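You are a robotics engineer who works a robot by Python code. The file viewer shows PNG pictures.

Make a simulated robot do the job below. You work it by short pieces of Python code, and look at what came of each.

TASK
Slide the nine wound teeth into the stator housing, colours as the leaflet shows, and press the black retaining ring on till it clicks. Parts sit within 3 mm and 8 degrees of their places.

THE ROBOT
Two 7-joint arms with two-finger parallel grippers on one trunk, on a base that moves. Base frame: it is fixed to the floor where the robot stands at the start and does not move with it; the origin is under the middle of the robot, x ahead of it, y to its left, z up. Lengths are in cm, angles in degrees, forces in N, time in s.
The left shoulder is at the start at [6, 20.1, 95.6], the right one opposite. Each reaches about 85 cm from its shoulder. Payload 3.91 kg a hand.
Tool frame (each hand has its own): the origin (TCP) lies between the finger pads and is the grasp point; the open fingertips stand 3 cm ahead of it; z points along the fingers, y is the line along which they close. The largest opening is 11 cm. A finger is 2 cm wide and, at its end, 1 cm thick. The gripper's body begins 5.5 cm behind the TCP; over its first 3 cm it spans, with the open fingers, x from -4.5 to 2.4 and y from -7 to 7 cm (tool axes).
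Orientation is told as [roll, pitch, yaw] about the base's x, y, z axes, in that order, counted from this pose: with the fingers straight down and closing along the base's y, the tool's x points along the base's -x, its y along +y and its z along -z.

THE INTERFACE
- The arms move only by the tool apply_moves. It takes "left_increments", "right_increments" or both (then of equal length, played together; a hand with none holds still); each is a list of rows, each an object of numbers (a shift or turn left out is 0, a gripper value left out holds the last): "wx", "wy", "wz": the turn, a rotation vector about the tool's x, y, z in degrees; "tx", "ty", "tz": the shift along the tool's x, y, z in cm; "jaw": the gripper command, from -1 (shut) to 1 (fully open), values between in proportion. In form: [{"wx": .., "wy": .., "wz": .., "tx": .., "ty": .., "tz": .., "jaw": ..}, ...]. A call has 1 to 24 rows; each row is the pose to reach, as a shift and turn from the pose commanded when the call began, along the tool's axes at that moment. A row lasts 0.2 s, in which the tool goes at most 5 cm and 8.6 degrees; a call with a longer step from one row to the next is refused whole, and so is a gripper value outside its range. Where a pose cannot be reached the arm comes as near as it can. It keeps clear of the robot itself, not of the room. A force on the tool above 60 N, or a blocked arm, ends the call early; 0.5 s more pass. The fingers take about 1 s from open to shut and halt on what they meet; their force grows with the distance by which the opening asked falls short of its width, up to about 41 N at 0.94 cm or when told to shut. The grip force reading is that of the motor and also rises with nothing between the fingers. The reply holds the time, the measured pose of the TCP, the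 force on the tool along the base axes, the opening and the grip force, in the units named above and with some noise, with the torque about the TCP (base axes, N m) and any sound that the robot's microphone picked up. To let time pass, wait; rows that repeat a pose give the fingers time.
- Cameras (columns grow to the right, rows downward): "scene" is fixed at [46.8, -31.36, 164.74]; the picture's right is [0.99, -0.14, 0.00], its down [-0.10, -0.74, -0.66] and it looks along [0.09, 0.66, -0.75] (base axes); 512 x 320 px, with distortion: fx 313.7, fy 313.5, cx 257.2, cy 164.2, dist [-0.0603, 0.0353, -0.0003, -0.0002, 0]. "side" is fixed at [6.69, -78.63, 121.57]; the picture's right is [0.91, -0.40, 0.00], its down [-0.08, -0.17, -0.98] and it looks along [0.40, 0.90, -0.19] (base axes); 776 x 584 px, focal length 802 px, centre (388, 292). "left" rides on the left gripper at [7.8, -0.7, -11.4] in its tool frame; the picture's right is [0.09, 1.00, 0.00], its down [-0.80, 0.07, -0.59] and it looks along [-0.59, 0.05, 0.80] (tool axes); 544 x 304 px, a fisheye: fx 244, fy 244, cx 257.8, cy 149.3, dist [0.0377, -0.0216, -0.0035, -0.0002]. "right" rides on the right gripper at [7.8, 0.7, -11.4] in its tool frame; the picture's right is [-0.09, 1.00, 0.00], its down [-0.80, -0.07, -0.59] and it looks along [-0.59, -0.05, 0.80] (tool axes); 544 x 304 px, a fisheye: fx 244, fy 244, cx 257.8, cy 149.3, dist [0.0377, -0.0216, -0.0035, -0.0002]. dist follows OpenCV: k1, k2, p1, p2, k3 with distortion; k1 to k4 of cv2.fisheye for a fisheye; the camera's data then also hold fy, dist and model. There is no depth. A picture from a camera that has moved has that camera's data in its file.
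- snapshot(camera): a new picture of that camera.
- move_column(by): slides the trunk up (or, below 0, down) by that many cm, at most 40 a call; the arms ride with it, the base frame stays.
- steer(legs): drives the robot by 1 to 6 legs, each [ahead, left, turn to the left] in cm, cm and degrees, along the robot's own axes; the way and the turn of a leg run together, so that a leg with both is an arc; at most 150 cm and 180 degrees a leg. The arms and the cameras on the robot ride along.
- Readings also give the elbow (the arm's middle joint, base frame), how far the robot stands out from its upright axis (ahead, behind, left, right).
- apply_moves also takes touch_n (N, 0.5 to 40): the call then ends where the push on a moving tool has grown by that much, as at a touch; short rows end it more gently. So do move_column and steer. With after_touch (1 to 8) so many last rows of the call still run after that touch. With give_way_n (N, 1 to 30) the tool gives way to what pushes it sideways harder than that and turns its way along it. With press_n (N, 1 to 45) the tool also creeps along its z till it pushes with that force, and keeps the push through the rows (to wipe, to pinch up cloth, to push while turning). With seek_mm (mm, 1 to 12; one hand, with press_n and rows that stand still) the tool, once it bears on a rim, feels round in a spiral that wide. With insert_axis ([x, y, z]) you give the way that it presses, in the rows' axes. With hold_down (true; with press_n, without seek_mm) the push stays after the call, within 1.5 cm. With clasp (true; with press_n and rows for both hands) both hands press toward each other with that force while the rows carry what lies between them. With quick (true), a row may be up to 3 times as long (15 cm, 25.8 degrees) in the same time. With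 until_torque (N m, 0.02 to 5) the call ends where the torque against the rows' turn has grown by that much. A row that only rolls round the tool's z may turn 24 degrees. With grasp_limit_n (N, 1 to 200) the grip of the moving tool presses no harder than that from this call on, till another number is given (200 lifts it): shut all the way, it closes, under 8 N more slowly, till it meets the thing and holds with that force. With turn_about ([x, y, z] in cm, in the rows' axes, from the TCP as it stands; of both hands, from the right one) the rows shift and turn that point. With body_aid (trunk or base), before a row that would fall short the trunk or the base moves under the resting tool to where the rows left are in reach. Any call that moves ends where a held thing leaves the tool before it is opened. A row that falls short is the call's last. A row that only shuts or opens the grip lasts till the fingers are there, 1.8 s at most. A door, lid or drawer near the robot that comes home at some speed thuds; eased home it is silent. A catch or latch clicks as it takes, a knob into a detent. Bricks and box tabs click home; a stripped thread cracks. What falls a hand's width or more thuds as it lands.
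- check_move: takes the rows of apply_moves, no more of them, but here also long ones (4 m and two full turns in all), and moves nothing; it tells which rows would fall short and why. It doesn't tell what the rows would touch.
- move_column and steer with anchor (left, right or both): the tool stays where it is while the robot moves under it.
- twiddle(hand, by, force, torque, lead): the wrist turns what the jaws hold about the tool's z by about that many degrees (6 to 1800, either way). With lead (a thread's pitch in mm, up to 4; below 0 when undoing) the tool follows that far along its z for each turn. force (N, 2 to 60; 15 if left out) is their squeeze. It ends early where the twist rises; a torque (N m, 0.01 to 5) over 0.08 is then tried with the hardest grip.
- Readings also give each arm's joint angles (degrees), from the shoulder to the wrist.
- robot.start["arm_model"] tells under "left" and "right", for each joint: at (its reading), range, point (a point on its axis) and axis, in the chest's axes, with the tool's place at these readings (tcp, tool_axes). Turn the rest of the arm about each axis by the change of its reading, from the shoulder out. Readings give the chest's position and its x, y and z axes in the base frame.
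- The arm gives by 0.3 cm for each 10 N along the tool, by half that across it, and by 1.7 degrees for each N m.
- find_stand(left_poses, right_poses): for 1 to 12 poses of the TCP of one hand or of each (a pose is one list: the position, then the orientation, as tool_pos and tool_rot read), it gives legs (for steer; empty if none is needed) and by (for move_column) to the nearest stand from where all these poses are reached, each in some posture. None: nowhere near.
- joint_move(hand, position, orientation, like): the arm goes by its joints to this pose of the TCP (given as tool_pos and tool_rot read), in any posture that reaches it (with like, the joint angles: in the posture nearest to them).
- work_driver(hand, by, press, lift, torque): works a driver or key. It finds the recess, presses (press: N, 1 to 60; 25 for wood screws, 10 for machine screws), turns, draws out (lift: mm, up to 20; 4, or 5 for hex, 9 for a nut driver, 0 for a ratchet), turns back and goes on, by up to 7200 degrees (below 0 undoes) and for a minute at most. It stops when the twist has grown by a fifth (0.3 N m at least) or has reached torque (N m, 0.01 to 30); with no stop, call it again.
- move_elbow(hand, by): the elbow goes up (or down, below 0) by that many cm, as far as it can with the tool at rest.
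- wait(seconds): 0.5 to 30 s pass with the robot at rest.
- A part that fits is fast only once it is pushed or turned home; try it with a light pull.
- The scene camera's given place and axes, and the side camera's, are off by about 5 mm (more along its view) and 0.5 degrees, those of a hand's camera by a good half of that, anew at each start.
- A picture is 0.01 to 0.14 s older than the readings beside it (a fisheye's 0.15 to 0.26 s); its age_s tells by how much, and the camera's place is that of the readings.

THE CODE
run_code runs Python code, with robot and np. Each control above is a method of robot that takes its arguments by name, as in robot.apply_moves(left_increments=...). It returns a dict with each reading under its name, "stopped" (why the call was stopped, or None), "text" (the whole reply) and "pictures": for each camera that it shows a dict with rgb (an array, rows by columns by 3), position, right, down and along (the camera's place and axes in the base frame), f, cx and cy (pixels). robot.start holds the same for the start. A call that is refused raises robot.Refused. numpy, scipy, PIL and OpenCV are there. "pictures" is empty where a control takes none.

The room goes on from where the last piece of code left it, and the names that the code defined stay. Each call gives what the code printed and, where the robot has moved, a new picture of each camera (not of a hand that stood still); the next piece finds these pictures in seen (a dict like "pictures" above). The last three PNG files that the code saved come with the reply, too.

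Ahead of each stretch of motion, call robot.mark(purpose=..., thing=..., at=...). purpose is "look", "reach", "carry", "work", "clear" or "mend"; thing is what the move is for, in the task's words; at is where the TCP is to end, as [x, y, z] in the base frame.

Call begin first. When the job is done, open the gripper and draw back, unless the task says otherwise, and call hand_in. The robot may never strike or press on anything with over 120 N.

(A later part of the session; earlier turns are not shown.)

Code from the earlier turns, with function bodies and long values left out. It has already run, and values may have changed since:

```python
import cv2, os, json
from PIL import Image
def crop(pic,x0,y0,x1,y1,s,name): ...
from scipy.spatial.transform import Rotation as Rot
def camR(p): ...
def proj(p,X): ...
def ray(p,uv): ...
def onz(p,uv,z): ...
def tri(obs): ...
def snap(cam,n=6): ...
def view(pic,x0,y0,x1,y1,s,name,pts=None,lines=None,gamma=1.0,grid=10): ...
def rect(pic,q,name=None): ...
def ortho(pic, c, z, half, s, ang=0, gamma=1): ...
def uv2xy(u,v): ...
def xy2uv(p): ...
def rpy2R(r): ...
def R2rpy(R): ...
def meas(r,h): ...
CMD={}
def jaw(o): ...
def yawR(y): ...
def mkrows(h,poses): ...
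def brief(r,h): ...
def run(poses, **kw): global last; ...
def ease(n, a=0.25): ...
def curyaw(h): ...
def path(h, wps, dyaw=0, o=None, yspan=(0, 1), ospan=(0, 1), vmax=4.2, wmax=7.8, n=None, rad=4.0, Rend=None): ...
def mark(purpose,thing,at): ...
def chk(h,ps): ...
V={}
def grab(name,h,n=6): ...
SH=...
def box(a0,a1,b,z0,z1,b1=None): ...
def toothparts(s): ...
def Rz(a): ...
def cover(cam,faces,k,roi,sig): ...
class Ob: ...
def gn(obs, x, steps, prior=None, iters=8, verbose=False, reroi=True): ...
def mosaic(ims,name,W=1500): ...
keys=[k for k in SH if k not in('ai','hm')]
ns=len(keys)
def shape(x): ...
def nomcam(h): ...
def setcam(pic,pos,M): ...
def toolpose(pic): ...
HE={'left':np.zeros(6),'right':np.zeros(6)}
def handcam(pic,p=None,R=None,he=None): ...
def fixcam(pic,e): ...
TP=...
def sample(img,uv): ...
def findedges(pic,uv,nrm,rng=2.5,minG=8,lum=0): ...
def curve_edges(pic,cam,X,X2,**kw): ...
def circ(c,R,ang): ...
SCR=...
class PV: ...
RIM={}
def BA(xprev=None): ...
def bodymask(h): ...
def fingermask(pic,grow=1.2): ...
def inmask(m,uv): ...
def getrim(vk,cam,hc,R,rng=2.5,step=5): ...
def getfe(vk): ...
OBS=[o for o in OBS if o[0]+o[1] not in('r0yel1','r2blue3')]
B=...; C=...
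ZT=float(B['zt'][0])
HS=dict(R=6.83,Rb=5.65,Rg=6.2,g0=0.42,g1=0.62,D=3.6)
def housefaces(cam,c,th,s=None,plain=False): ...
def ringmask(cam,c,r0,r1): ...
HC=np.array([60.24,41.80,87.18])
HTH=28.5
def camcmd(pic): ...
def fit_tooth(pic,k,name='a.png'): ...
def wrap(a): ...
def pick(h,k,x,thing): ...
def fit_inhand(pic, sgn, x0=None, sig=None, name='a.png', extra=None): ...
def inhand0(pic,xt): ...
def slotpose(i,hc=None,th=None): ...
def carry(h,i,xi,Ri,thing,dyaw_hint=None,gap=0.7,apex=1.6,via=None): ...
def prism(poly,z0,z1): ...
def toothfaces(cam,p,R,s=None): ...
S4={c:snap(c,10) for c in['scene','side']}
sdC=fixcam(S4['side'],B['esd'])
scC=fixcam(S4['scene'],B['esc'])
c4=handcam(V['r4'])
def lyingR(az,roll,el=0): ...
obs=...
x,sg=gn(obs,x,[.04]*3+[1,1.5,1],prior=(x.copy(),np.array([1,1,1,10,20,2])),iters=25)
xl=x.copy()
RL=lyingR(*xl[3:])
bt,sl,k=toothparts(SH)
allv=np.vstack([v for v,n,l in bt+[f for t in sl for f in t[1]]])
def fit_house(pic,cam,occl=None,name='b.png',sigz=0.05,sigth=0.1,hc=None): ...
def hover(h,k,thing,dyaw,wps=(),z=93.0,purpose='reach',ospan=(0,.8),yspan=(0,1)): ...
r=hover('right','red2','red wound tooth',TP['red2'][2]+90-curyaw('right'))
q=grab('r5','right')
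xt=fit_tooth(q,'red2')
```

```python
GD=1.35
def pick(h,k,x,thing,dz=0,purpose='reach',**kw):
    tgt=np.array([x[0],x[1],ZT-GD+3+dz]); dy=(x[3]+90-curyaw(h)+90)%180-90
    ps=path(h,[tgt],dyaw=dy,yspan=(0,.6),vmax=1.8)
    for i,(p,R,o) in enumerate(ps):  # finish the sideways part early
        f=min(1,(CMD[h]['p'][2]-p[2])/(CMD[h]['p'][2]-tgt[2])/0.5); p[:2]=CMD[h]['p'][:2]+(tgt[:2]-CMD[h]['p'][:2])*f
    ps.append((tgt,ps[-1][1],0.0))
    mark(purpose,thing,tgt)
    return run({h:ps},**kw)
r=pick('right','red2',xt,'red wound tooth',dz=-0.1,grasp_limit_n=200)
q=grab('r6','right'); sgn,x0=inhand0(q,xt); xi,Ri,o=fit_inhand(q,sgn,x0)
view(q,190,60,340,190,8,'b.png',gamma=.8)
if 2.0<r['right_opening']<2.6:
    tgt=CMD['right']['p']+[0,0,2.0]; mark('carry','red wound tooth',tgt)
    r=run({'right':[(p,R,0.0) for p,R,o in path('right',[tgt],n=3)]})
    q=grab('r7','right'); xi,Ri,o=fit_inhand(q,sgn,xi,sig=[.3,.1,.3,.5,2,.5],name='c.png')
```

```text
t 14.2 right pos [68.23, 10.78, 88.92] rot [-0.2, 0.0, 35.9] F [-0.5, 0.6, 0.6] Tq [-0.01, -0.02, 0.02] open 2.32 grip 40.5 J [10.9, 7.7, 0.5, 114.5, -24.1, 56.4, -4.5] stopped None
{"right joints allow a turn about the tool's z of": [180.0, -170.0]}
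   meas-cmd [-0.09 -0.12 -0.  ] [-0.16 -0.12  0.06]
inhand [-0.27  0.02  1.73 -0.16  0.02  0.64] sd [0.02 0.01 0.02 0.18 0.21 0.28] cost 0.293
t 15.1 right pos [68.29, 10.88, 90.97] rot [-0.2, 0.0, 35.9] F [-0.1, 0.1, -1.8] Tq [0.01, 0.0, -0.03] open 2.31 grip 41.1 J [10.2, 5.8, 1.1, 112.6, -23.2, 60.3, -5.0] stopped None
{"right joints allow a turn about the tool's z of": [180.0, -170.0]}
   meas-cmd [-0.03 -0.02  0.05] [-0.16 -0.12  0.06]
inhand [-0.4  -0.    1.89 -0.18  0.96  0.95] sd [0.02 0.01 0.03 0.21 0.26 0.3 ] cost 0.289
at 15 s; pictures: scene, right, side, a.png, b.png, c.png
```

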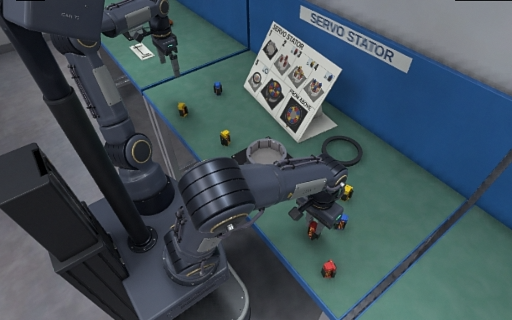

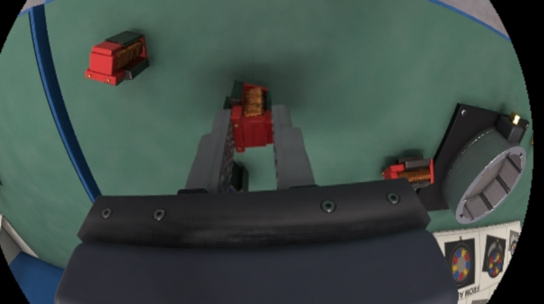

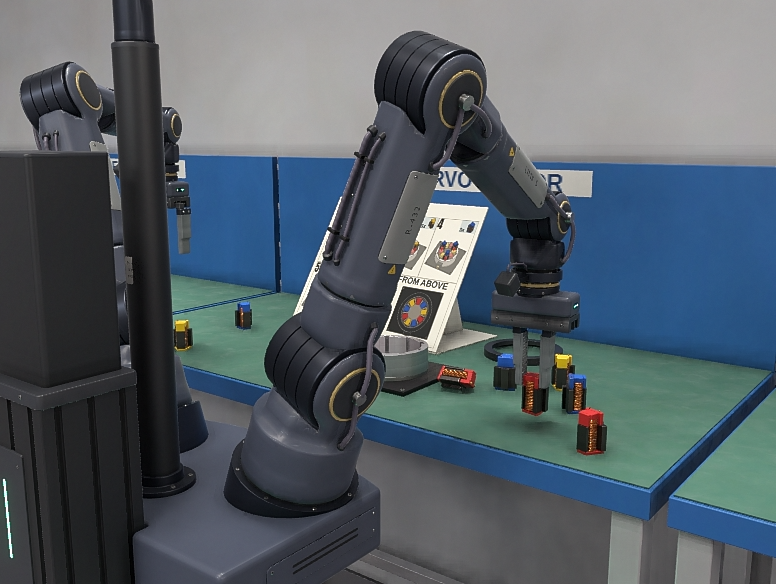

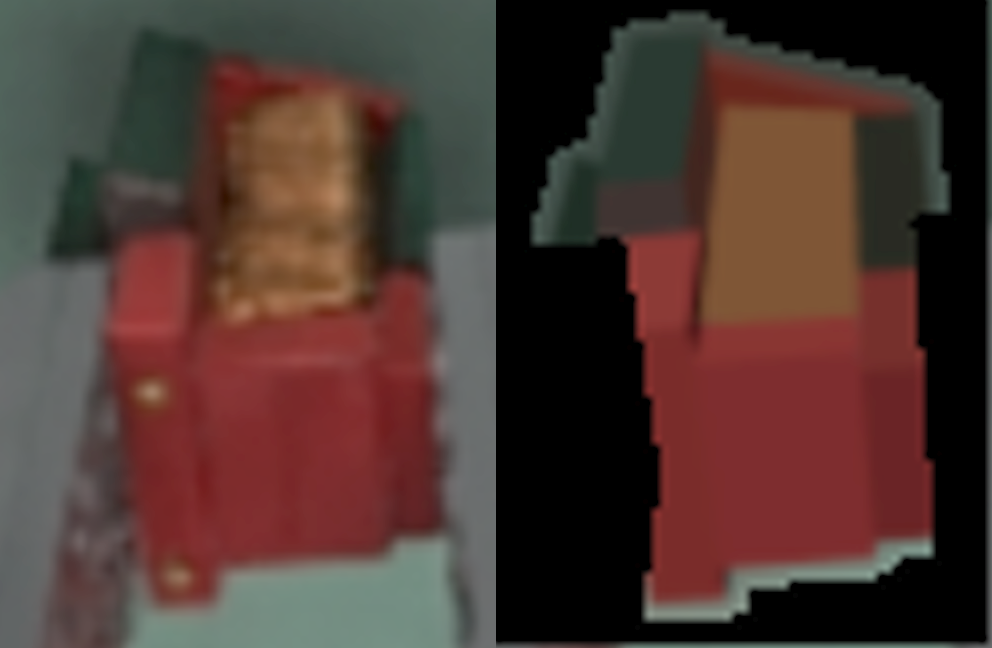

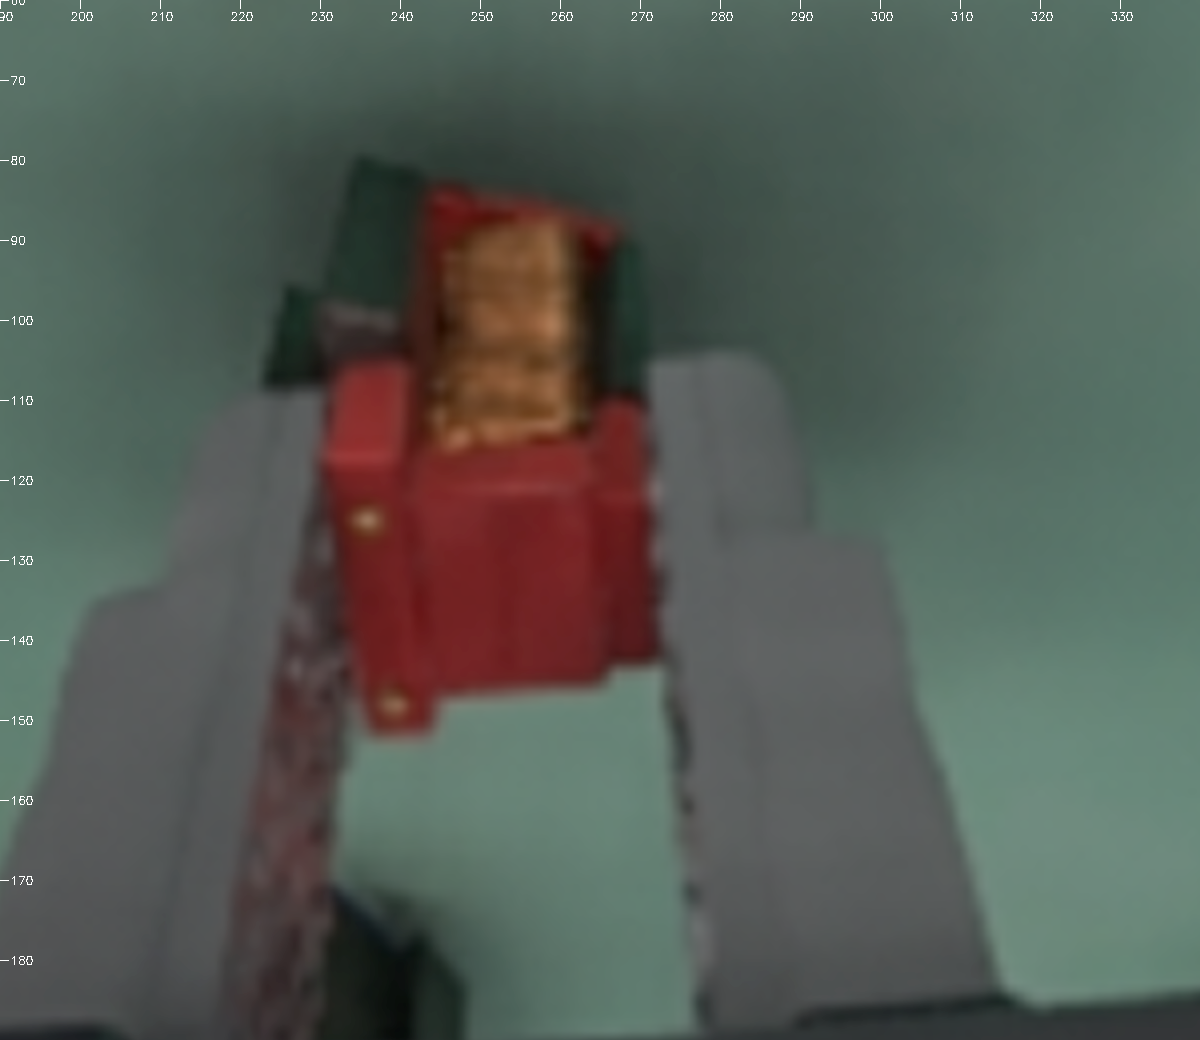

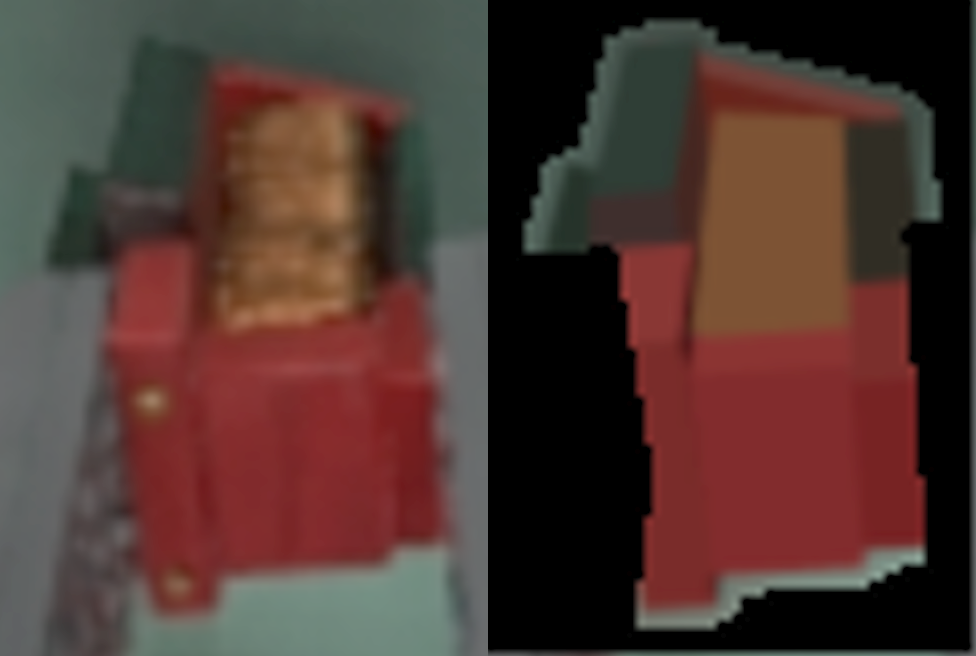

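```python
def shiftof(a,b,roi):
    x0,y0,x1,y1=roi; f=lambda p:cv2.cvtColor(p['rgb'],cv2.COLOR_RGB2GRAY).astype(np.float32)
    g=lambda p:(p['rgb'][...,0].astype(np.float32)-p['rgb'][...,1])
    W=np.array([[1,0,x0],[0,1,y0]],np.float32)
    cc,W=cv2.findTransformECC(g(a)[y0:y1,x0:x1].copy(),g(b),W,cv2.MOTION_TRANSLATION,(3,100,1e-5),None,1); return W[:,2]-[x0,y0],cc
print(shiftof(V['r6'],V['r7'],(232,112,272,155)),shiftof(V['r6'],V['r7'],(240,78,272,92)))
S7=snap('side',10); V['sd7']=dict(S7,hand=None)
Image.fromarray(np.hstack([view(V['r6'],215,70,285,160,10,None,gamma=.7),view(V['r7'],215,70,285,160,10,None,gamma=.7)])).save('a.png')
sdC=fixcam(S7,B['esd']); p,R=toolpose(V['r7']); L=[]
for s in(1,-1): L.append(proj(sdC,p+np.array([[1,s*1.2,0],[1,s*1.2,3],[1,s*2.2,3],[-1,s*2.2,3]])@R.T))
view(sdC,505,345,565,425,13,'b.png',gamma=.7,lines=L)
```

```text
(array([0.31, 0.06]), 0.9901757835798937) (array([ 0.07, -0.25]), 0.9969613647118838)
at 15 s; pictures: a.png, b.png
```

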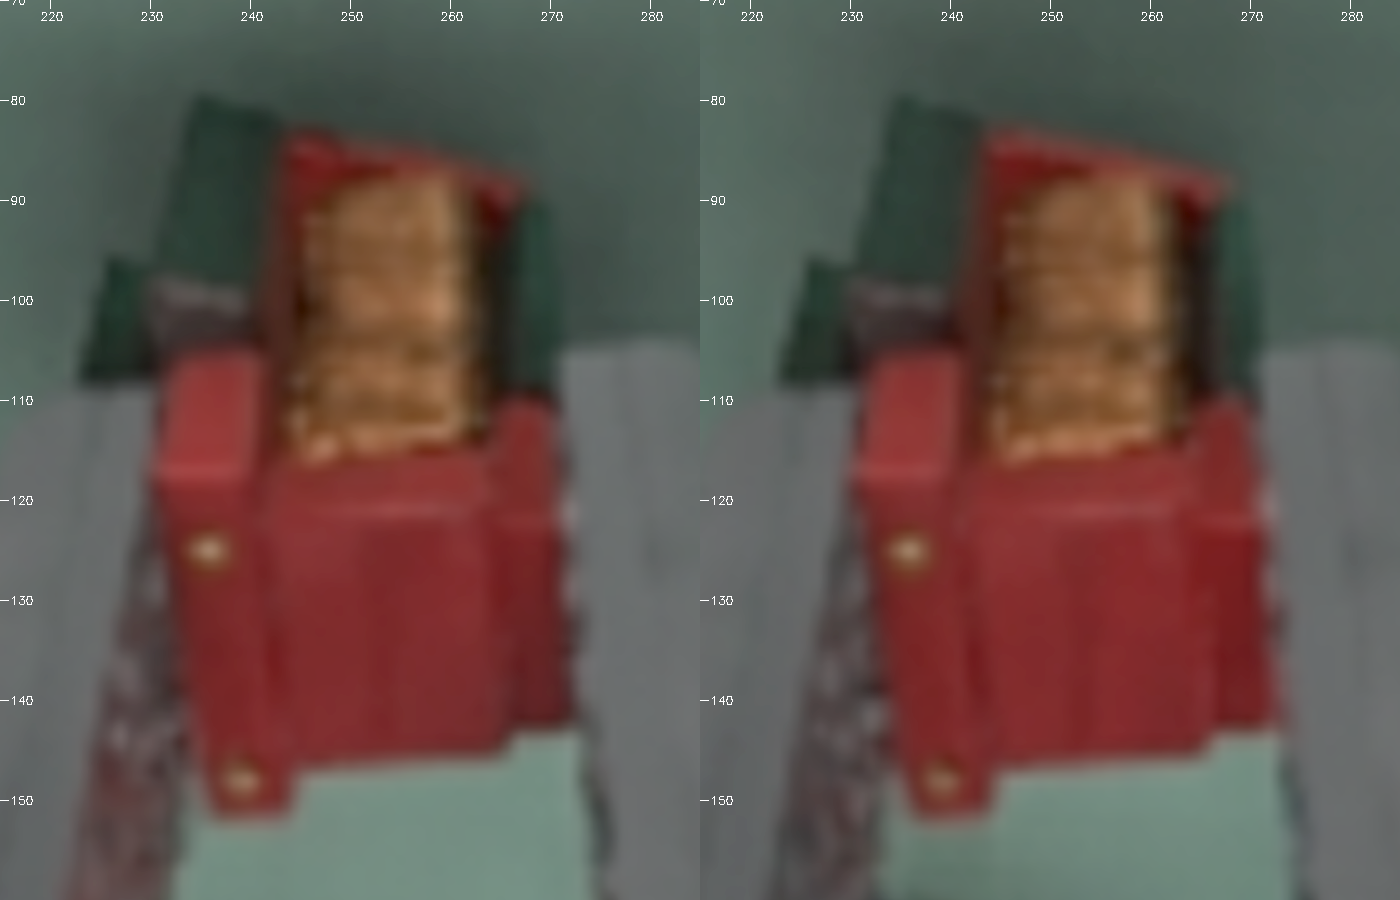

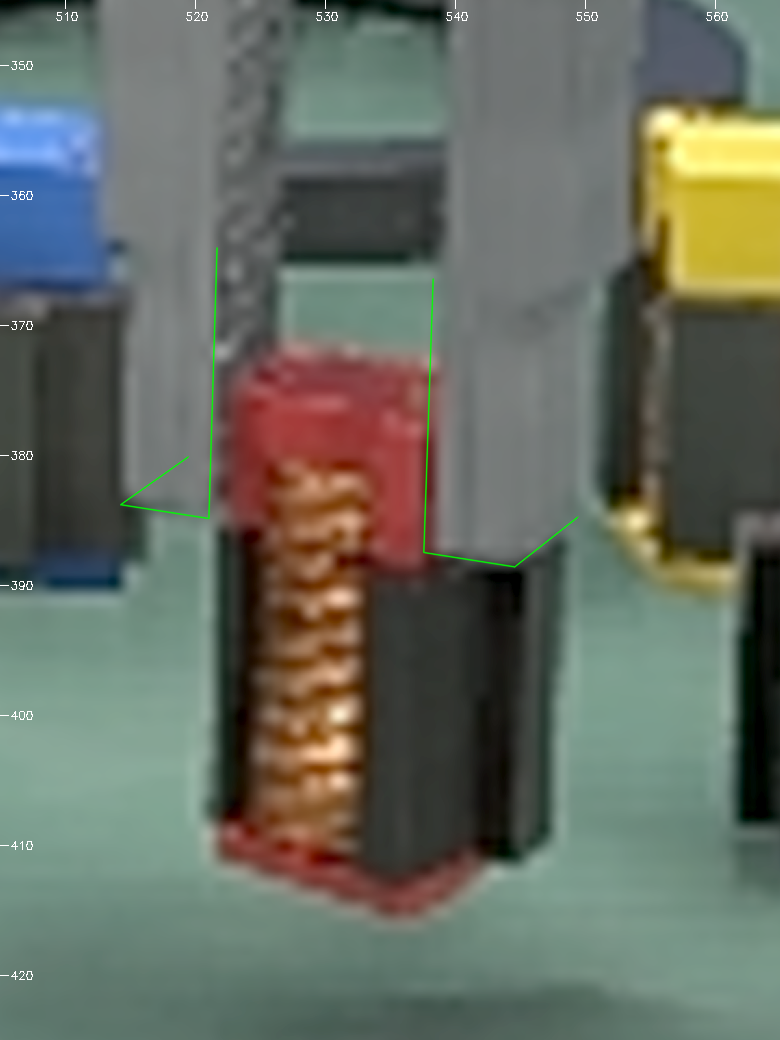

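```python
def addteeth(vk,ks):
    pic=V[vk]; cam=handcam(pic); m=fingermask(pic,1.5)
    for k in ks:
        c=np.r_[TP[k][:2],ZT]; uv=proj(cam,[c,c-[0,0,4]])
        if not((uv[:,0]>12).all() and (uv[:,0]<530).all() and (uv[:,1]>12).all() and inmask(m,uv).all()): continue
        x=np.r_[c,TP[k][2]]; o=Ob(cam,lambda x:toothfaces(cam,x[:3],Rz(x[3])),x,sig=0.65,mask=m); dist=np.linalg.norm(c-cam['position'])/cam['f']
        x,sg=gn([(o,[0,1,2,3])],x,[.35*dist]*3+[2.],prior=(x.copy(),np.array([.3,.3,.03,1])),iters=10)
        OBS.append((vk,k,proj(cam,x[:3]+[0,0,-1.0])[0],x[3],sg[3])); print(vk,k,x-np.r_[c,TP[k][2]],round(o.solve(x),2))
addteeth('r3',['red1','red2','blue2','yel2','yel3']); addteeth('r4',['blue1','yel1']); addteeth('r5',['red2','red3']); addteeth('r6',['red2','red3']); addteeth('r7',['red3'])
SCR['r4']={'N':(293.2,36.2),'L':(352.2,154)}; SCR['r3']={'N':(316,131.5)}
for it in range(2):
    for vk in('r4','r5','r6','r7'): RIM[vk]=getrim(vk,C[vk] if vk in C else handcam(V[vk]),B['hc'],B['hR'][0],rng=2.5 if it==0 else 1.6)
    B,Bs,out,C=BA()
for k in B: print(k,B[k],Bs[k])
print({k:round(float(np.sqrt(np.mean(v**2))),2) for k,v in out.items() if np.sqrt(np.mean(v**2))>0.6})
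for vk in ['r1','r2','r3','r4','r5','r6','r7']: print(vk,'true-cmd',toolpose(V[vk])[0]+B['n'+vk][:3]-V[vk]['cmd'][0])
```

```text
r3 red1 [-0.07  0.23 -0.01 -0.71] 0.3
r3 red2 [ 0.03  0.19 -0.    0.04] 0.28
r3 blue2 [ 0.03  0.24  0.02 -0.03] 0.21
r3 yel2 [-0.09  0.12 -0.02 -0.22] 0.26
r4 blue1 [ 0.01  0.32 -0.01 -1.19] 0.24
r5 red2 [-0.02  0.17 -0.03  0.39] 0.23
r5 red3 [ 0.03  0.18 -0.04 -0.28] 0.25
r6 red2 [-0.01  0.18 -0.04 -0.24] 0.28
r6 red3 [ 0.08  0.17 -0.06 -0.5 ] 0.25
r7 red3 [0.32 0.06 0.07 0.26] 0.26
esd [ 0.02 -0.28  0.01  0.09 -0.12 -0.02] [0.31 0.16 0.26 0.08 0.12 0.11]
esc [ 0.24  0.57 -0.74  0.14  0.26 -0.29] [0.33 0.21 0.34 0.17 0.2  0.11]
heleft [-0.17 -0.14  0.27 -0.08 -0.61 -0.37] [0.03 0.03 0.06 0.08 0.14 0.09]
heright [-0.09  0.3   0.53 -0.18  0.29  0.04] [0.03 0.02 0.06 0.05 0.09 0.06]
nl1 [ 0.01  0.09 -0.01  0.02  0.01  0.04] [0.05 0.05 0.05 0.06 0.06 0.05]
nl0 [ 0.07 -0.07  0.01 -0.01 -0.03 -0.04] [0.05 0.05 0.05 0.06 0.06 0.06]
nr1 [ 0.01  0.24  0.01  0.01 -0.02  0.09] [0.04 0.04 0.04 0.05 0.06 0.04]
nr0 [ 0.01 -0.01 -0.02 -0.05  0.02 -0.01] [0.05 0.06 0.05 0.05 0.06 0.05]
nr2 [-0.06 -0.03 -0.01 -0.04 -0.03  0.02] [0.03 0.03 0.03 0.05 0.06 0.04]
nr3 [ 0.07 -0.1  -0.02  0.01  0.01 -0.03] [0.03 0.03 0.04 0.05 0.06 0.05]
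nr4 [-0.07 -0.09  0.1  -0.    0.02 -0.  ] [0.04 0.04 0.04 0.06 0.06 0.06]
nr5 [ 0.07 -0.04 -0.   -0.02 -0.01  0.  ] [0.03 0.03 0.03 0.05 0.06 0.04]
nr6 [ 0.06 -0.05  0.02  0.02  0.02 -0.04] [0.03 0.03 0.03 0.05 0.06 0.05]
nr7 [-0.16  0.04 -0.07  0.06  0.02 -0.03] [0.04 0.04 0.04 0.05 0.06 0.05]
red1 [59.95 25.04] [0.03 0.03]
red2 [68.43 10.86] [0.04 0.03]
red3 [69.69 -0.06] [0.04 0.04]
blue2 [77.79 13.3 ] [0.06 0.04]
blue1 [74.39 27.16] [0.05 0.05]
yel1 [82.33 22.93] [0.08 0.07]
yel2 [47.18 53.83] [0.05 0.06]
yel3 [30.85 72.7 ] [0.06 0.06]
blue3 [46.11 85.13] [0.08 0.15]
zt [87.4] [0.07]
hc [60.23 41.93 87.19] [0.04 0.05 0.07]
hR [6.81] [0.01]
pl [60.22 41.91 82.91 28.5   7.79  8.79] [0.05 0.05 0.08 0.13 0.03 0.03]
fing [0.97 2.97 0.07] [0.01 0.05 0.01]
{'sc0yel1': 0.66, 'sc0blue2': 0.68, 'sc0red3': 0.65, 'sdred1': 0.62, 'l0yel3': 0.7, 'r1red3': 1.13, 'r1blue1': 1.22, 'r1blue3': 1.39, 'r2blue2': 0.89, 'r4blue1': 1.07, 'r7red3': 1.32, 'l0sL': 0.63, 'r4sL': 0.78, 'r0rim': 0.66, 'r6rim': 0.66, 'r7rim': 0.93, 'r2fc': 0.75, 'r2fe': 0.65}
r1 true-cmd [0.01 0.24 0.01]
r2 true-cmd [ 0.07  0.05 -0.11]
r3 true-cmd [-0.03 -0.14  0.11]
r4 true-cmd [-0.07 -0.09  0.1 ]
r5 true-cmd [ 0.09 -0.04  0.13]
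r6 true-cmd [-0.   -0.15  0.02]
r7 true-cmd [-0.1   0.03 -0.03]
at 15 s; pictures: none, as the robot has not moved
```

```python
import inspect
WIDE={'r1':4,'l1':4,'r7':2}
_add=PV.add
def add2(s,k,x0,sg):
    if k[0]=='n' and k[1:] in WIDE: sg=np.array(sg)*WIDE[k[1:]]
    _add(s,k,x0,sg)
PV.add=add2
B,Bs,out,C=BA()
for k in B: print(k,B[k],Bs[k])
HE['left']=B['heleft'];HE['right']=B['heright']; ZT=float(B['zt'][0]); HC=B['hc'].copy(); HS['R']=float(B['hR'][0])
for k in TP: TP[k][:2]=list(B[k])
lst2=[('red1','r2'),('red2','r2'),('red1','r3'),('red2','r3'),('red2','r5'),('red3','r5'),('red2','r6'),('red3','r6'),('blue1','r4'),('blue2','r3'),('yel3','l1'),('red2','sd'),('blue1','sd'),('red3','sd')]
x=np.r_[[SH[k] for k in keys],np.concatenate([[*TP[k][:2],ZT,TP[k][2]] for k,v in lst2])]
obs=[]; sig=[0.15]*ns; steps=[.03]*ns
for j,(k,vk) in enumerate(lst2):
    b=ns+4*j; cam=C[vk]
    obs.append((Ob(cam,lambda x,cam=cam,b=b:toothfaces(cam,x[b:b+3],Rz(x[b+3]),shape(x)),x,sig=0.45 if vk=='sd' else 0.65,mask=None if vk=='sd' else fingermask(V[vk],1.0),pad=2),list(range(ns))+list(range(b,b+4))))
    sig+=[.1,.1,.004,.5]; steps+=[.03,.03,.03,1.]
x,sg=gn(obs,x,steps,prior=(x.copy(),np.array(sig)),iters=10)
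SH.update({k:float(v) for k,v in shape(x).items()}); print({k:round(v,2) for k,v in SH.items()})
for j,(k,vk) in enumerate(lst2): print(k,vk,x[ns+4*j:ns+4*j+4]-[*TP[k][:2],ZT,TP[k][2]])
for vk in('r6','r7'):
    fit_inhand(V[vk],-1,[-.15,0,1.54,0,0,0],sig=[.3,.1,.01,.3,.3,.5],name=None); xi,Ri,o=fit_inhand(V[vk],-1,[-.15,0,1.54,0,0,0],sig=[.3,.1,.2,.3,.3,.5])
```

```text
esd [-0.08 -0.4   0.02  0.08 -0.12 -0.02] [0.32 0.19 0.26 0.08 0.12 0.11]
esc [ 0.19  0.58 -0.65  0.1   0.24 -0.28] [0.33 0.22 0.34 0.17 0.2  0.11]
heleft [-0.21 -0.1   0.25  0.01 -0.43 -0.27] [0.04 0.04 0.06 0.12 0.16 0.12]
heright [-0.11  0.3   0.54 -0.16  0.36  0.06] [0.03 0.02 0.06 0.06 0.1  0.06]
nl1 [-0.02  0.32 -0.01  0.01  0.11  0.13] [0.11 0.12 0.16 0.19 0.19 0.13]
nl0 [ 0.04 -0.    0.03  0.01 -0.02 -0.01] [0.05 0.05 0.05 0.06 0.06 0.06]
nr1 [-0.    0.47  0.05 -0.24 -0.05  0.15] [0.08 0.06 0.06 0.11 0.17 0.06]
nr0 [-0.    0.   -0.01 -0.03  0.02  0.01] [0.05 0.06 0.05 0.05 0.06 0.05]
nr2 [-0.08  0.03 -0.03 -0.03 -0.02  0.03] [0.03 0.03 0.04 0.05 0.06 0.05]
nr3 [ 0.05 -0.04 -0.05  0.01  0.01 -0.02] [0.03 0.03 0.04 0.05 0.06 0.05]
nr4 [-0.07 -0.02  0.1   0.01  0.02  0.  ] [0.04 0.04 0.04 0.06 0.06 0.06]
nr5 [ 0.06 -0.01 -0.01 -0.02 -0.01  0.01] [0.03 0.04 0.04 0.05 0.06 0.05]
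nr6 [ 0.04 -0.03  0.    0.03  0.02 -0.03] [0.03 0.04 0.03 0.05 0.06 0.05]
nr7 [-0.19  0.07 -0.11  0.13  0.01 -0.05] [0.05 0.06 0.06 0.1  0.12 0.07]
red1 [59.95 25.12] [0.04 0.04]
red2 [68.46 10.91] [0.04 0.03]
red3 [69.71 -0.06] [0.05 0.05]
blue2 [77.85 13.35] [0.07 0.04]
blue1 [74.43 27.24] [0.06 0.05]
yel1 [82.38 23.06] [0.09 0.07]
yel2 [47.16 53.9 ] [0.05 0.07]
yel3 [30.8  72.87] [0.08 0.11]
blue3 [46.07 85.14] [0.09 0.17]
zt [87.31] [0.07]
hc [60.22 42.03 87.11] [0.04 0.06 0.08]
hR [6.81] [0.02]
pl [60.21 42.   82.83 28.56  7.79  8.79] [0.05 0.06 0.08 0.14 0.03 0.03]
fing [0.97 2.97 0.07] [0.01 0.05 0.01]
{'H': 5.36, 'hi': 3.83, 'hb': 0.44, 'ao': 1.18, 'ai': -1.18, 'a1': 0.55, 'a2': -0.69, 'bo': 1.25, 'bm': 0.92, 'bi': 0.76, 'hm': 4.81, 'bc': 0.86, 'by': 1.75, 'ay': 1.34, 'ayc': 1.52, 'ad': 2.08, 'bd0': 0.44, 'bd1': 0.57, 'bs': 0.75, 'bb': 1.6, 'bb2': 0.71, 'ay1': 0.68, 'as0': -1.29}
red1 r2 [ 0.02 -0.01 -0.   -0.29]
red2 r2 [ 0.01 -0.   -0.   -0.63]
red1 r3 [ 0.01 -0.   -0.   -0.56]
red2 r3 [ 0.02 -0.   -0.   -0.35]
red2 r5 [ 0.   -0.01 -0.    0.48]
red3 r5 [-0.01  0.01  0.   -0.32]
red2 r6 [ 0.02 -0.02  0.   -0.  ]
red3 r6 [-0.    0.02 -0.   -0.68]
blue1 r4 [-0.04  0.02  0.   -0.55]
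blue2 r3 [0.02 0.   0.   0.15]
yel3 l1 [0.01 0.02 0.   0.32]
red2 sd [-0.02 -0.04  0.    0.6 ]
blue1 sd [-0.02 -0.02  0.   -0.47]
red3 sd [-0.02 -0.01 -0.   -0.48]
inhand [-0.16  0.01  1.54 -0.08 -0.03  0.18] sd [0.01 0.01 0.01 0.17 0.2  0.26] cost 0.289
inhand [-0.27 -0.01  1.71 -0.19  0.26  0.33] sd [0.02 0.01 0.03 0.18 0.21 0.27] cost 0.285
inhand [-0.16  0.02  1.54  0.13 -0.03  0.39] sd [0.01 0.01 0.01 0.18 0.19 0.27] cost 0.288
inhand [-0.26 -0.    1.69  0.06  0.27  0.44] sd [0.02 0.01 0.03 0.18 0.19 0.27] cost 0.287
at 15 s; pictures: a.png
```

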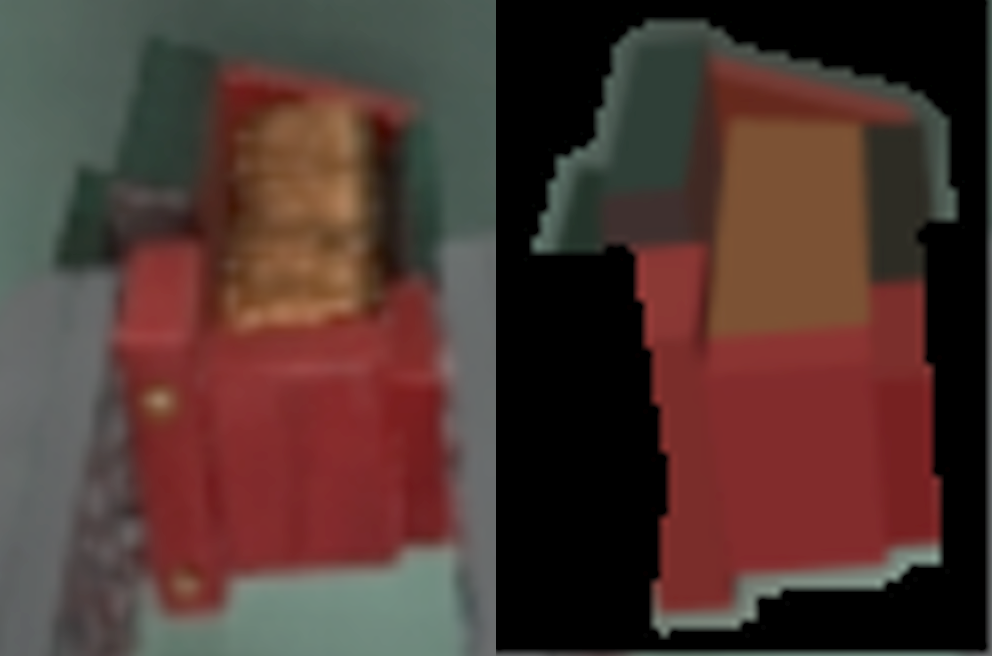

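```python
HTH=28.55
def getinhand(pic,sgn,zin,w=(0,0,0),name='a.png',extra=None,sz=0.03,x0=0.,sw=.3):
    return fit_inhand(pic,sgn,[x0,0,zin,*w],sig=[.3,.1,sz,.2,sw,.3],name=name,extra=extra)
xi,Ri,o=getinhand(V['r7'],-1,1.6,name=None)
def carry(h,i,xi,Ri,thing,dyaw_hint=None,gap=0.6,apex=1.6,via=None,y0=0.1,off=(0,0,0)):
    ps_,Rs=slotpose(i); top=ps_+[0,0,gap+SH['H']]; Rt=Rs@Ri.T; yaw=R2rpy(Rt)[2]; Rt=yawR(yaw)
    tgt=top-Rt@xi[:3]+np.array(off); dy=wrap(yaw-curyaw(h))
    if dyaw_hint is not None: dy+=360*round((dyaw_hint-dy)/360)
    p0=CMD[h]['p']; zt=tgt[2]+apex; d=tgt-p0; d[2]=0; u=d/np.linalg.norm(d)
    w1=np.r_[p0[:2]+u[:2]*0.5,zt]; w2=np.r_[tgt[:2]-u[:2]*1.0,zt]
    ps=path(h,[w1]+(via or [])+[w2,tgt],dyaw=dy,yspan=(y0,0.95),rad=4.5,vmax=3.6)
    ps=[(p,R,0.0) for p,R,o in ps]
    print('rows',len(ps),'dyaw',round(dy,1),'target',tgt,chk(h,ps[:24]))
    return ps,tgt
ps,tgt=carry('right',6,xi,Ri,'red wound tooth')
mark('carry','red wound tooth',tgt)
r=run({'right':ps})
q=grab('r8','right'); view(q,190,20,400,190,7,'b.png',gamma=.8)
print(shiftof(V['r7'],V['r8'],(232,112,272,155)))
```

```text
inhand [-0.22  0.01  1.63  0.01  0.17  0.29] sd [0.02 0.01 0.02 0.15 0.19 0.21] cost 0.284
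rows 13 dyaw -37.0 target [59.9 38.  94.7] every row is in reach
t 18.2 right pos [59.69, 37.97, 94.52] rot [-0.1, 0.0, -0.9] F [0.4, 0.8, -0.9] Tq [0.07, 0.02, 0.0] open 2.31 grip 41.3 J [-22.9, 29.1, 12.3, 94.7, -23.9, 70.4, 74.7] stopped None
{"right joints allow a turn about the tool's z of": [170.0, -280.0]}
   meas-cmd [-0.21 -0.03 -0.18] [-0.1   0.    0.26]
(array([0.33, 0.14]), 0.9290738538025439)
at 18 s; pictures: scene, right, side, b.png
```

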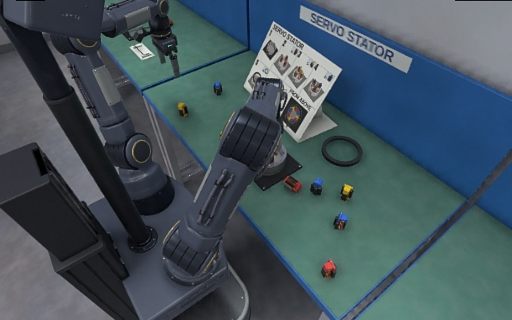

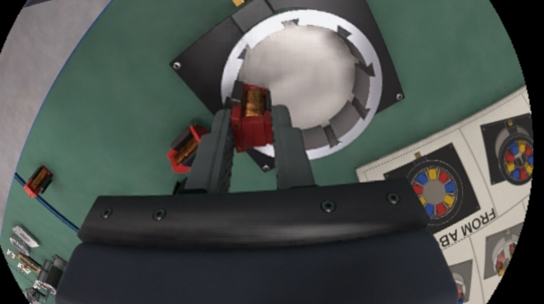

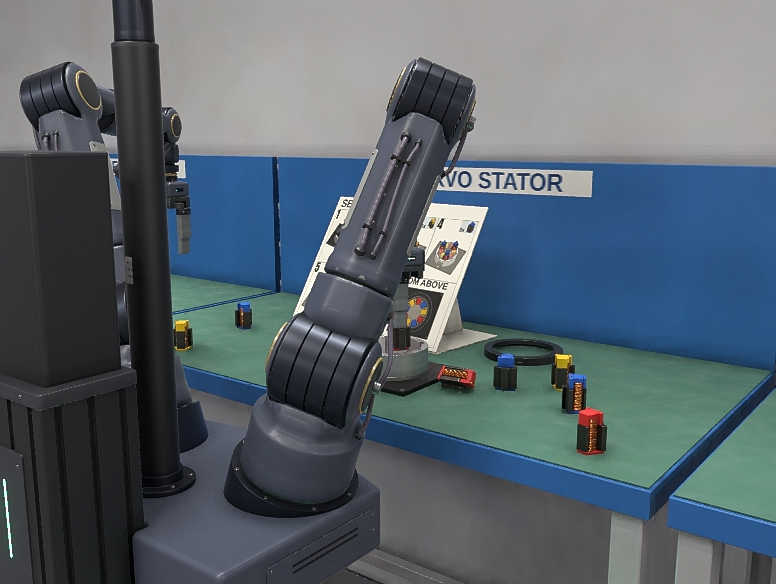

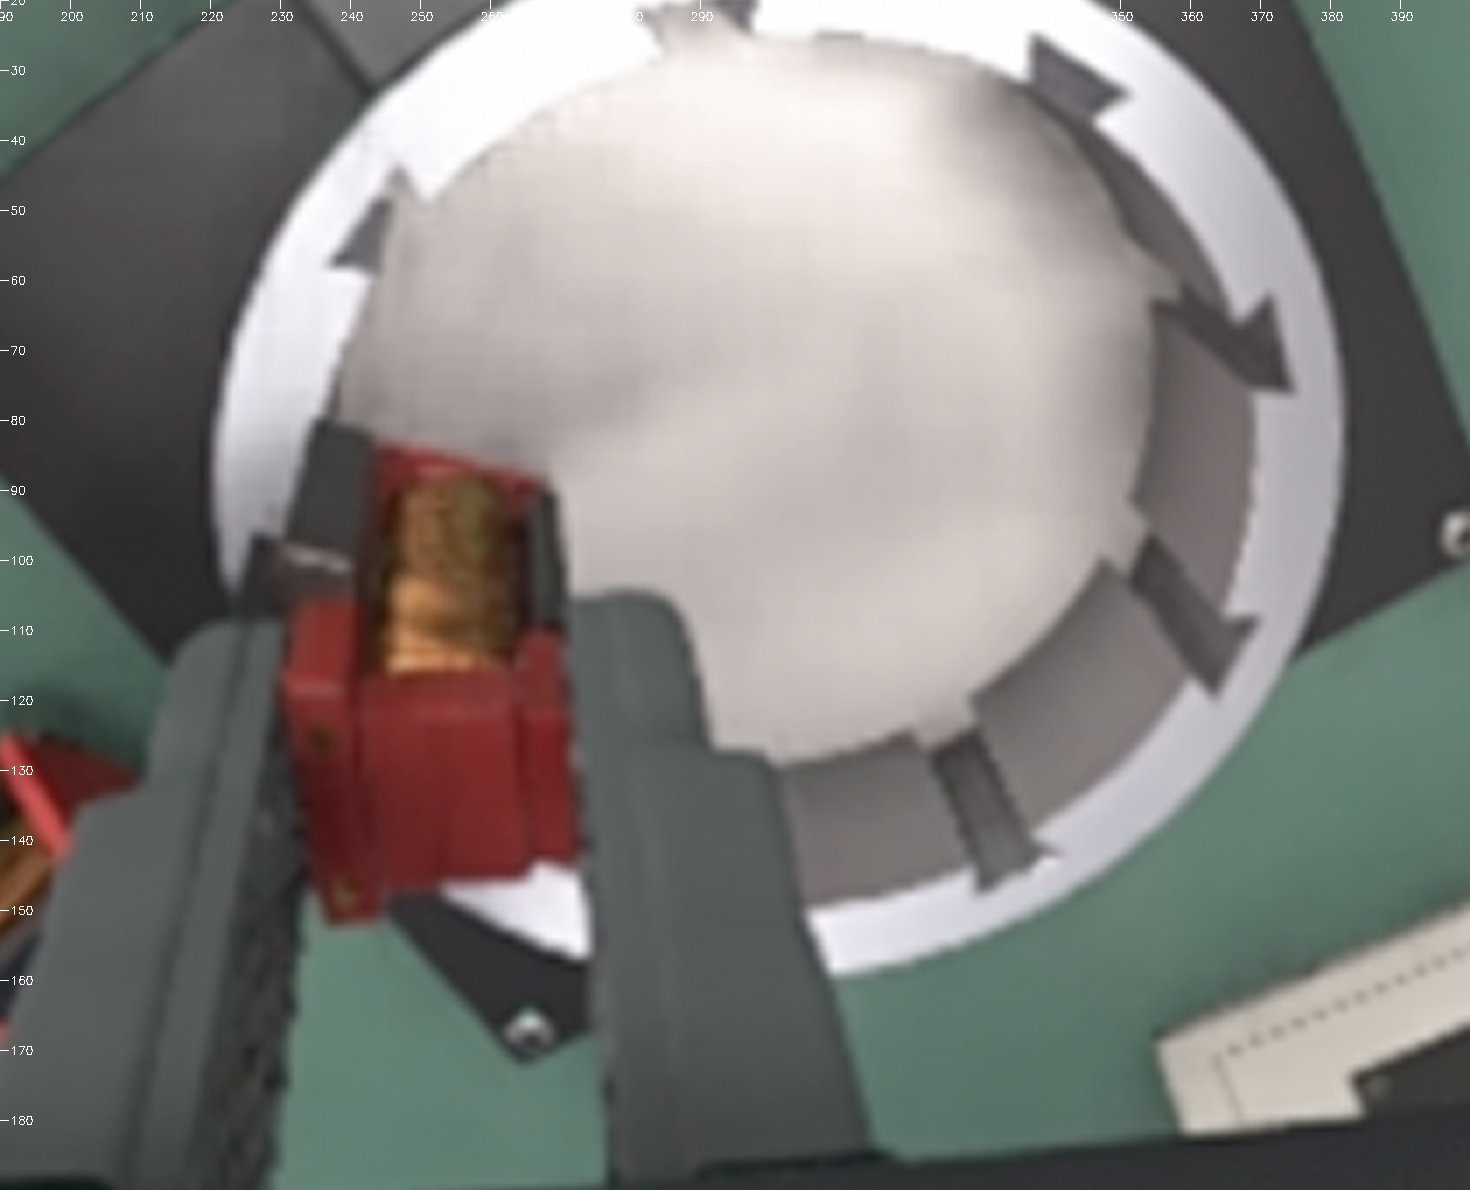

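```python
def housefaces(cam,c,th,s=None):
    s=s or HS; c=np.array(c,float); cp=cam['position']-c; F=[]; W=[]; T=[]
    a0=np.sqrt(s['Rb']**2-s['g0']**2); d0=np.degrees(np.arcsin(s['g0']/s['Rb']))
    pol=lambda r,a:np.array([r*np.cos(np.radians(a)),r*np.sin(np.radians(a))])
    z3=lambda Q,z=0:np.c_[np.array(Q),np.full(len(Q),z)]+c
    for j in range(36):  # outside and floor in sectors
        a=th+10*j; F.append((z3([pol(6.4,a),pol(8,a),pol(8,a+10),pol(6.4,a+10)]),1+j))
    for j in range(18):
        a=th+20*j; F.append((z3([pol(0,0)]+[pol(6.5,a+t) for t in(0,5,10,15,20)]),37+j))
    for i in range(9):
        b=th+40*i; R_=Rz(b)[:2,:2]
        ch=[R_@[a0,-s['g0']],R_@[s['Rg'],-s['g1']],R_@[s['Rg'],s['g1']]]+[pol(s['Rb'],b+a) for a in np.linspace(d0,40-d0,7)]
        for j in range(9):
            p,q=ch[j],ch[j+1]; nn=np.array([-(q-p)[1],(q-p)[0]])
            if nn@(cp[:2]-p)>0: W.append((np.linalg.norm(cp[:2]-(p+q)/2),np.array([[*p,0],[*q,0],[*q,-s['D']],[*p,-s['D']]])+c,55+i*6+(j if j<3 else 3+(j-3)//2)))
        # rim in three pieces a slot
        prev=[pol(s['Rb'],b-a) for a in np.linspace(d0,40-d0,7)[:3]][::-1]
        e=np.linspace(d0,40-d0,7)
        T.append((z3(prev+ch[1:6]+[pol(s['R'],b+a) for a in np.linspace(e[2],-e[2],9)]),109+2*i))
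        T.append((z3(ch[5:8]+[pol(s['R'],b+a) for a in np.linspace(e[4],e[2],4)]),110+2*i))
    return F+[(v,l) for d,v,l in sorted(W,key=lambda t:-t[0])]+T,127
def toothmask(cam,poses,grow=2.0):
    m=np.zeros(cam['rgb'].shape[:2],np.uint8)
    for p,R in poses:
        for v,l in toothfaces(cam,p,R)[0]: cv2.fillPoly(m,[np.round(proj(cam,v)*16).astype(np.int32)],1,8,4)
    return (cv2.distanceTransform(1-m,cv2.DIST_L2,3)>grow).astype(np.float32)
def heldmask(pic,xi,Ri,grow=2.0): return toothmask(handcam(pic,np.zeros(3),np.eye(3)),[(xi[:3],Ri)],grow)
q=V['r8']; hk=['R','Rb','Rg','g0','g1']
x=np.r_[HC,HTH,HC,HTH,[HS[k] for k in hk]]; obs=[]
for j,vk in enumerate(['r8','r4']):
    cam=handcam(V[vk]); m=ringmask(cam,HC,5.2,7.25)*fingermask(V[vk],2.5)
    if vk=='r8': m*=heldmask(q,xi,Ri)
    obs.append((Ob(cam,lambda x,cam=cam,j=j:housefaces(cam,x[4*j:4*j+3],x[4*j+3],dict(HS,**dict(zip(hk,x[8:])))),x,sig=0.65,mask=m),list(range(4*j,4*j+4))+list(range(8,13))))
x,sg=gn(obs,x,[.03,.03,.03,.3]*2+[.03]*5,prior=(x.copy(),np.array([.5,.5,.01,1]*2+[.2]*5)),iters=10,reroi=False)
print(x,sg,HC); mosaic([o.show(x,4) for o,i in obs],'a.png'); print(toolpose(q)[0]-q['cmd'][0],q['meas'][0]-q['cmd'][0])
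```

```text
[60.2  42.05 87.1  28.58 60.33 41.96 87.11 28.56  6.78  5.65  6.14  0.42  0.69] [0.   0.   0.01 0.03 0.01 0.01 0.01 0.13 0.   0.   0.   0.   0.01] [60.22 42.03 87.11]
[-0.17 -0.07 -0.22] [-0.21 -0.03 -0.18]
at 18 s; pictures: a.png
```

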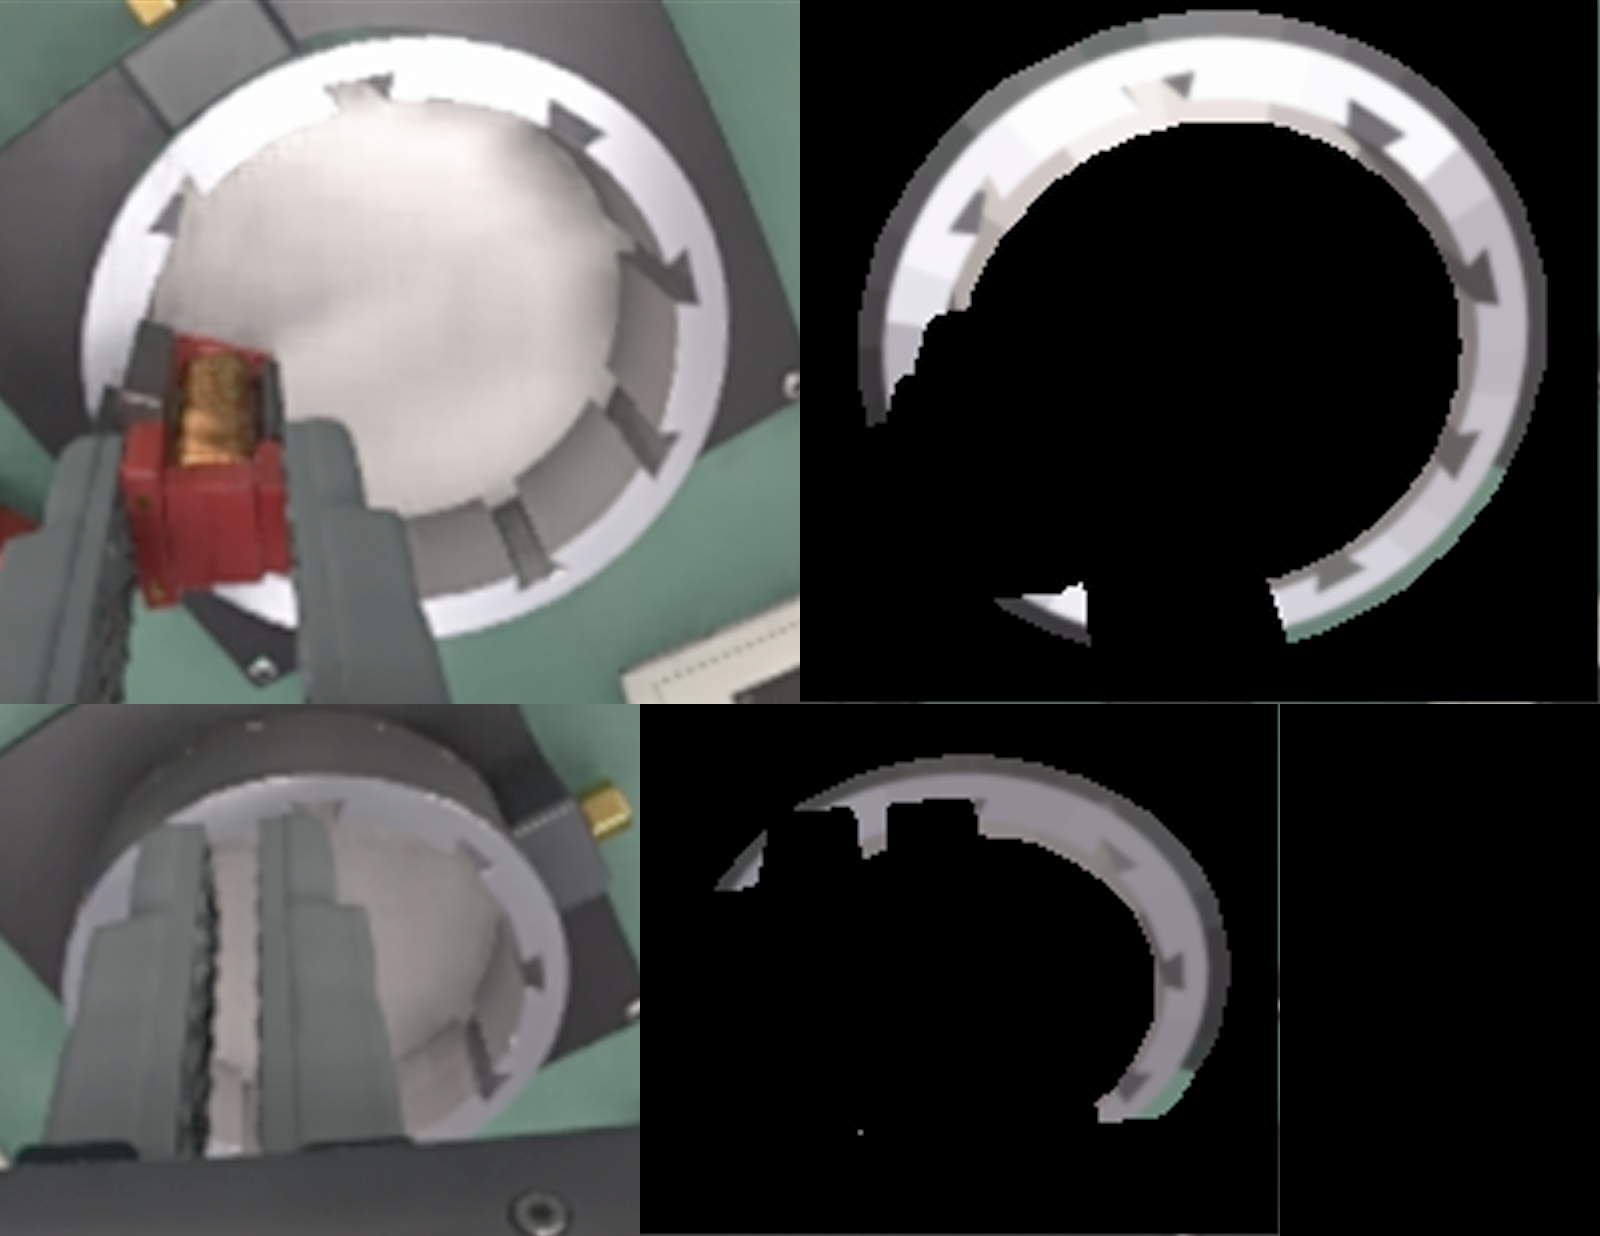

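```python
HS.update(dict(zip(hk,x[8:]))); R0=4.0; HTH=28.57; HC=np.array([60.21,42.03,87.1])
PLACED={}
def placedposes(hc,th): return [(hc+Rz(th+40*i)@[R0,0,0]+[0,0,SEAT],Rz(th+40*i)) for i in PLACED]
SEAT=1.55
def measure_slot(pic,i,xi,Ri,name='a.png',held=True,sigz=.12):
    p,R=toolpose(pic); cam=handcam(pic); m=ringmask(cam,HC,5.2 if len(PLACED)<4 else 5.5,7.25)*fingermask(pic,2.5)
    if held: m=m*heldmask(pic,xi,Ri)
    if PLACED: m=m*toothmask(cam,[(a,b) for a,b in placedposes(HC,HTH)],2.0)
    x=np.r_[HC,HTH]; o=Ob(cam,lambda x:housefaces(cam,x[:3],x[3]),x,sig=0.65,mask=m)
    x,sg=gn([(o,[0,1,2,3])],x,[.03,.03,.03,.3],prior=(x.copy(),np.array([.3,.3,sigz,.1])),iters=10,reroi=False)
    cost=o.solve(x); ps_,Rs=slotpose(i,x[:3],x[3]); Rt=R@Ri; top=p+R@xi[:3]; bot=top+Rt@[0,0,-SH['H']]
    dv=top+Rt@[1.8,0,-SH['H']+.3]; want=ps_+Rs@[1.8,0,0]
    err=want-dv; err[2]=0; rot=Rot.from_matrix(Rs@Rt.T).as_rotvec(degrees=True)
    print('house',x,'sd',sg.round(3).tolist(),'cost',round(cost,3),'| dev',p-pic['cmd'][0])
    print('needed shift',err,'(radial,tang)',(Rs.T@err)[:2],'rot (rad,tan,z)',Rs.T@rot,'bottom above rim',round(bot[2]-x[2],2))
    if name:
        x0,y0,x1,y1=o.roi; L=[proj(cam,circ(x[:3],HS['R'],np.arange(0,361,5.)))]
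        for j in range(9):
            a0=np.sqrt(HS['Rb']**2-HS['g0']**2); L.append(proj(cam,x[:3]+np.array([[a0,-HS['g0'],0],[HS['Rg'],-HS['g1'],0],[HS['Rg'],HS['g1'],0],[a0,HS['g0'],0]])@Rz(x[3]+40*j).T))
        mosaic([view(pic,x0,y0,x1,y1,4,None,gamma=.8,lines=L,grid=0),o.show(x,4)[:,(x1-x0)*4:]],name,W=1700)
    return dict(err=err,rot=rot,h=bot[2]-x[2],dv=dv,p=p,Rs=Rs,x=x)
xi,Ri,o=getinhand(q,-1,1.6,name='b.png',x0=-.2)
M=measure_slot(q,6,xi,Ri)
```

```text
inhand [-0.24  0.03  1.64  0.26  0.04  0.22] sd [0.01 0.01 0.02 0.11 0.16 0.19] cost 0.545
house [60.2  42.05 87.1  28.59] sd [0.001, 0.001, 0.003, 0.025] cost 0.342 | dev [-0.17 -0.07 -0.22]
needed shift [0.13 0.13 0.  ] (radial,tang) [-0.13  0.13] rot (rad,tan,z) [ 0.06  0.38 -0.28] bottom above rim 0.39
at 18 s; pictures: b.png, a.png
```

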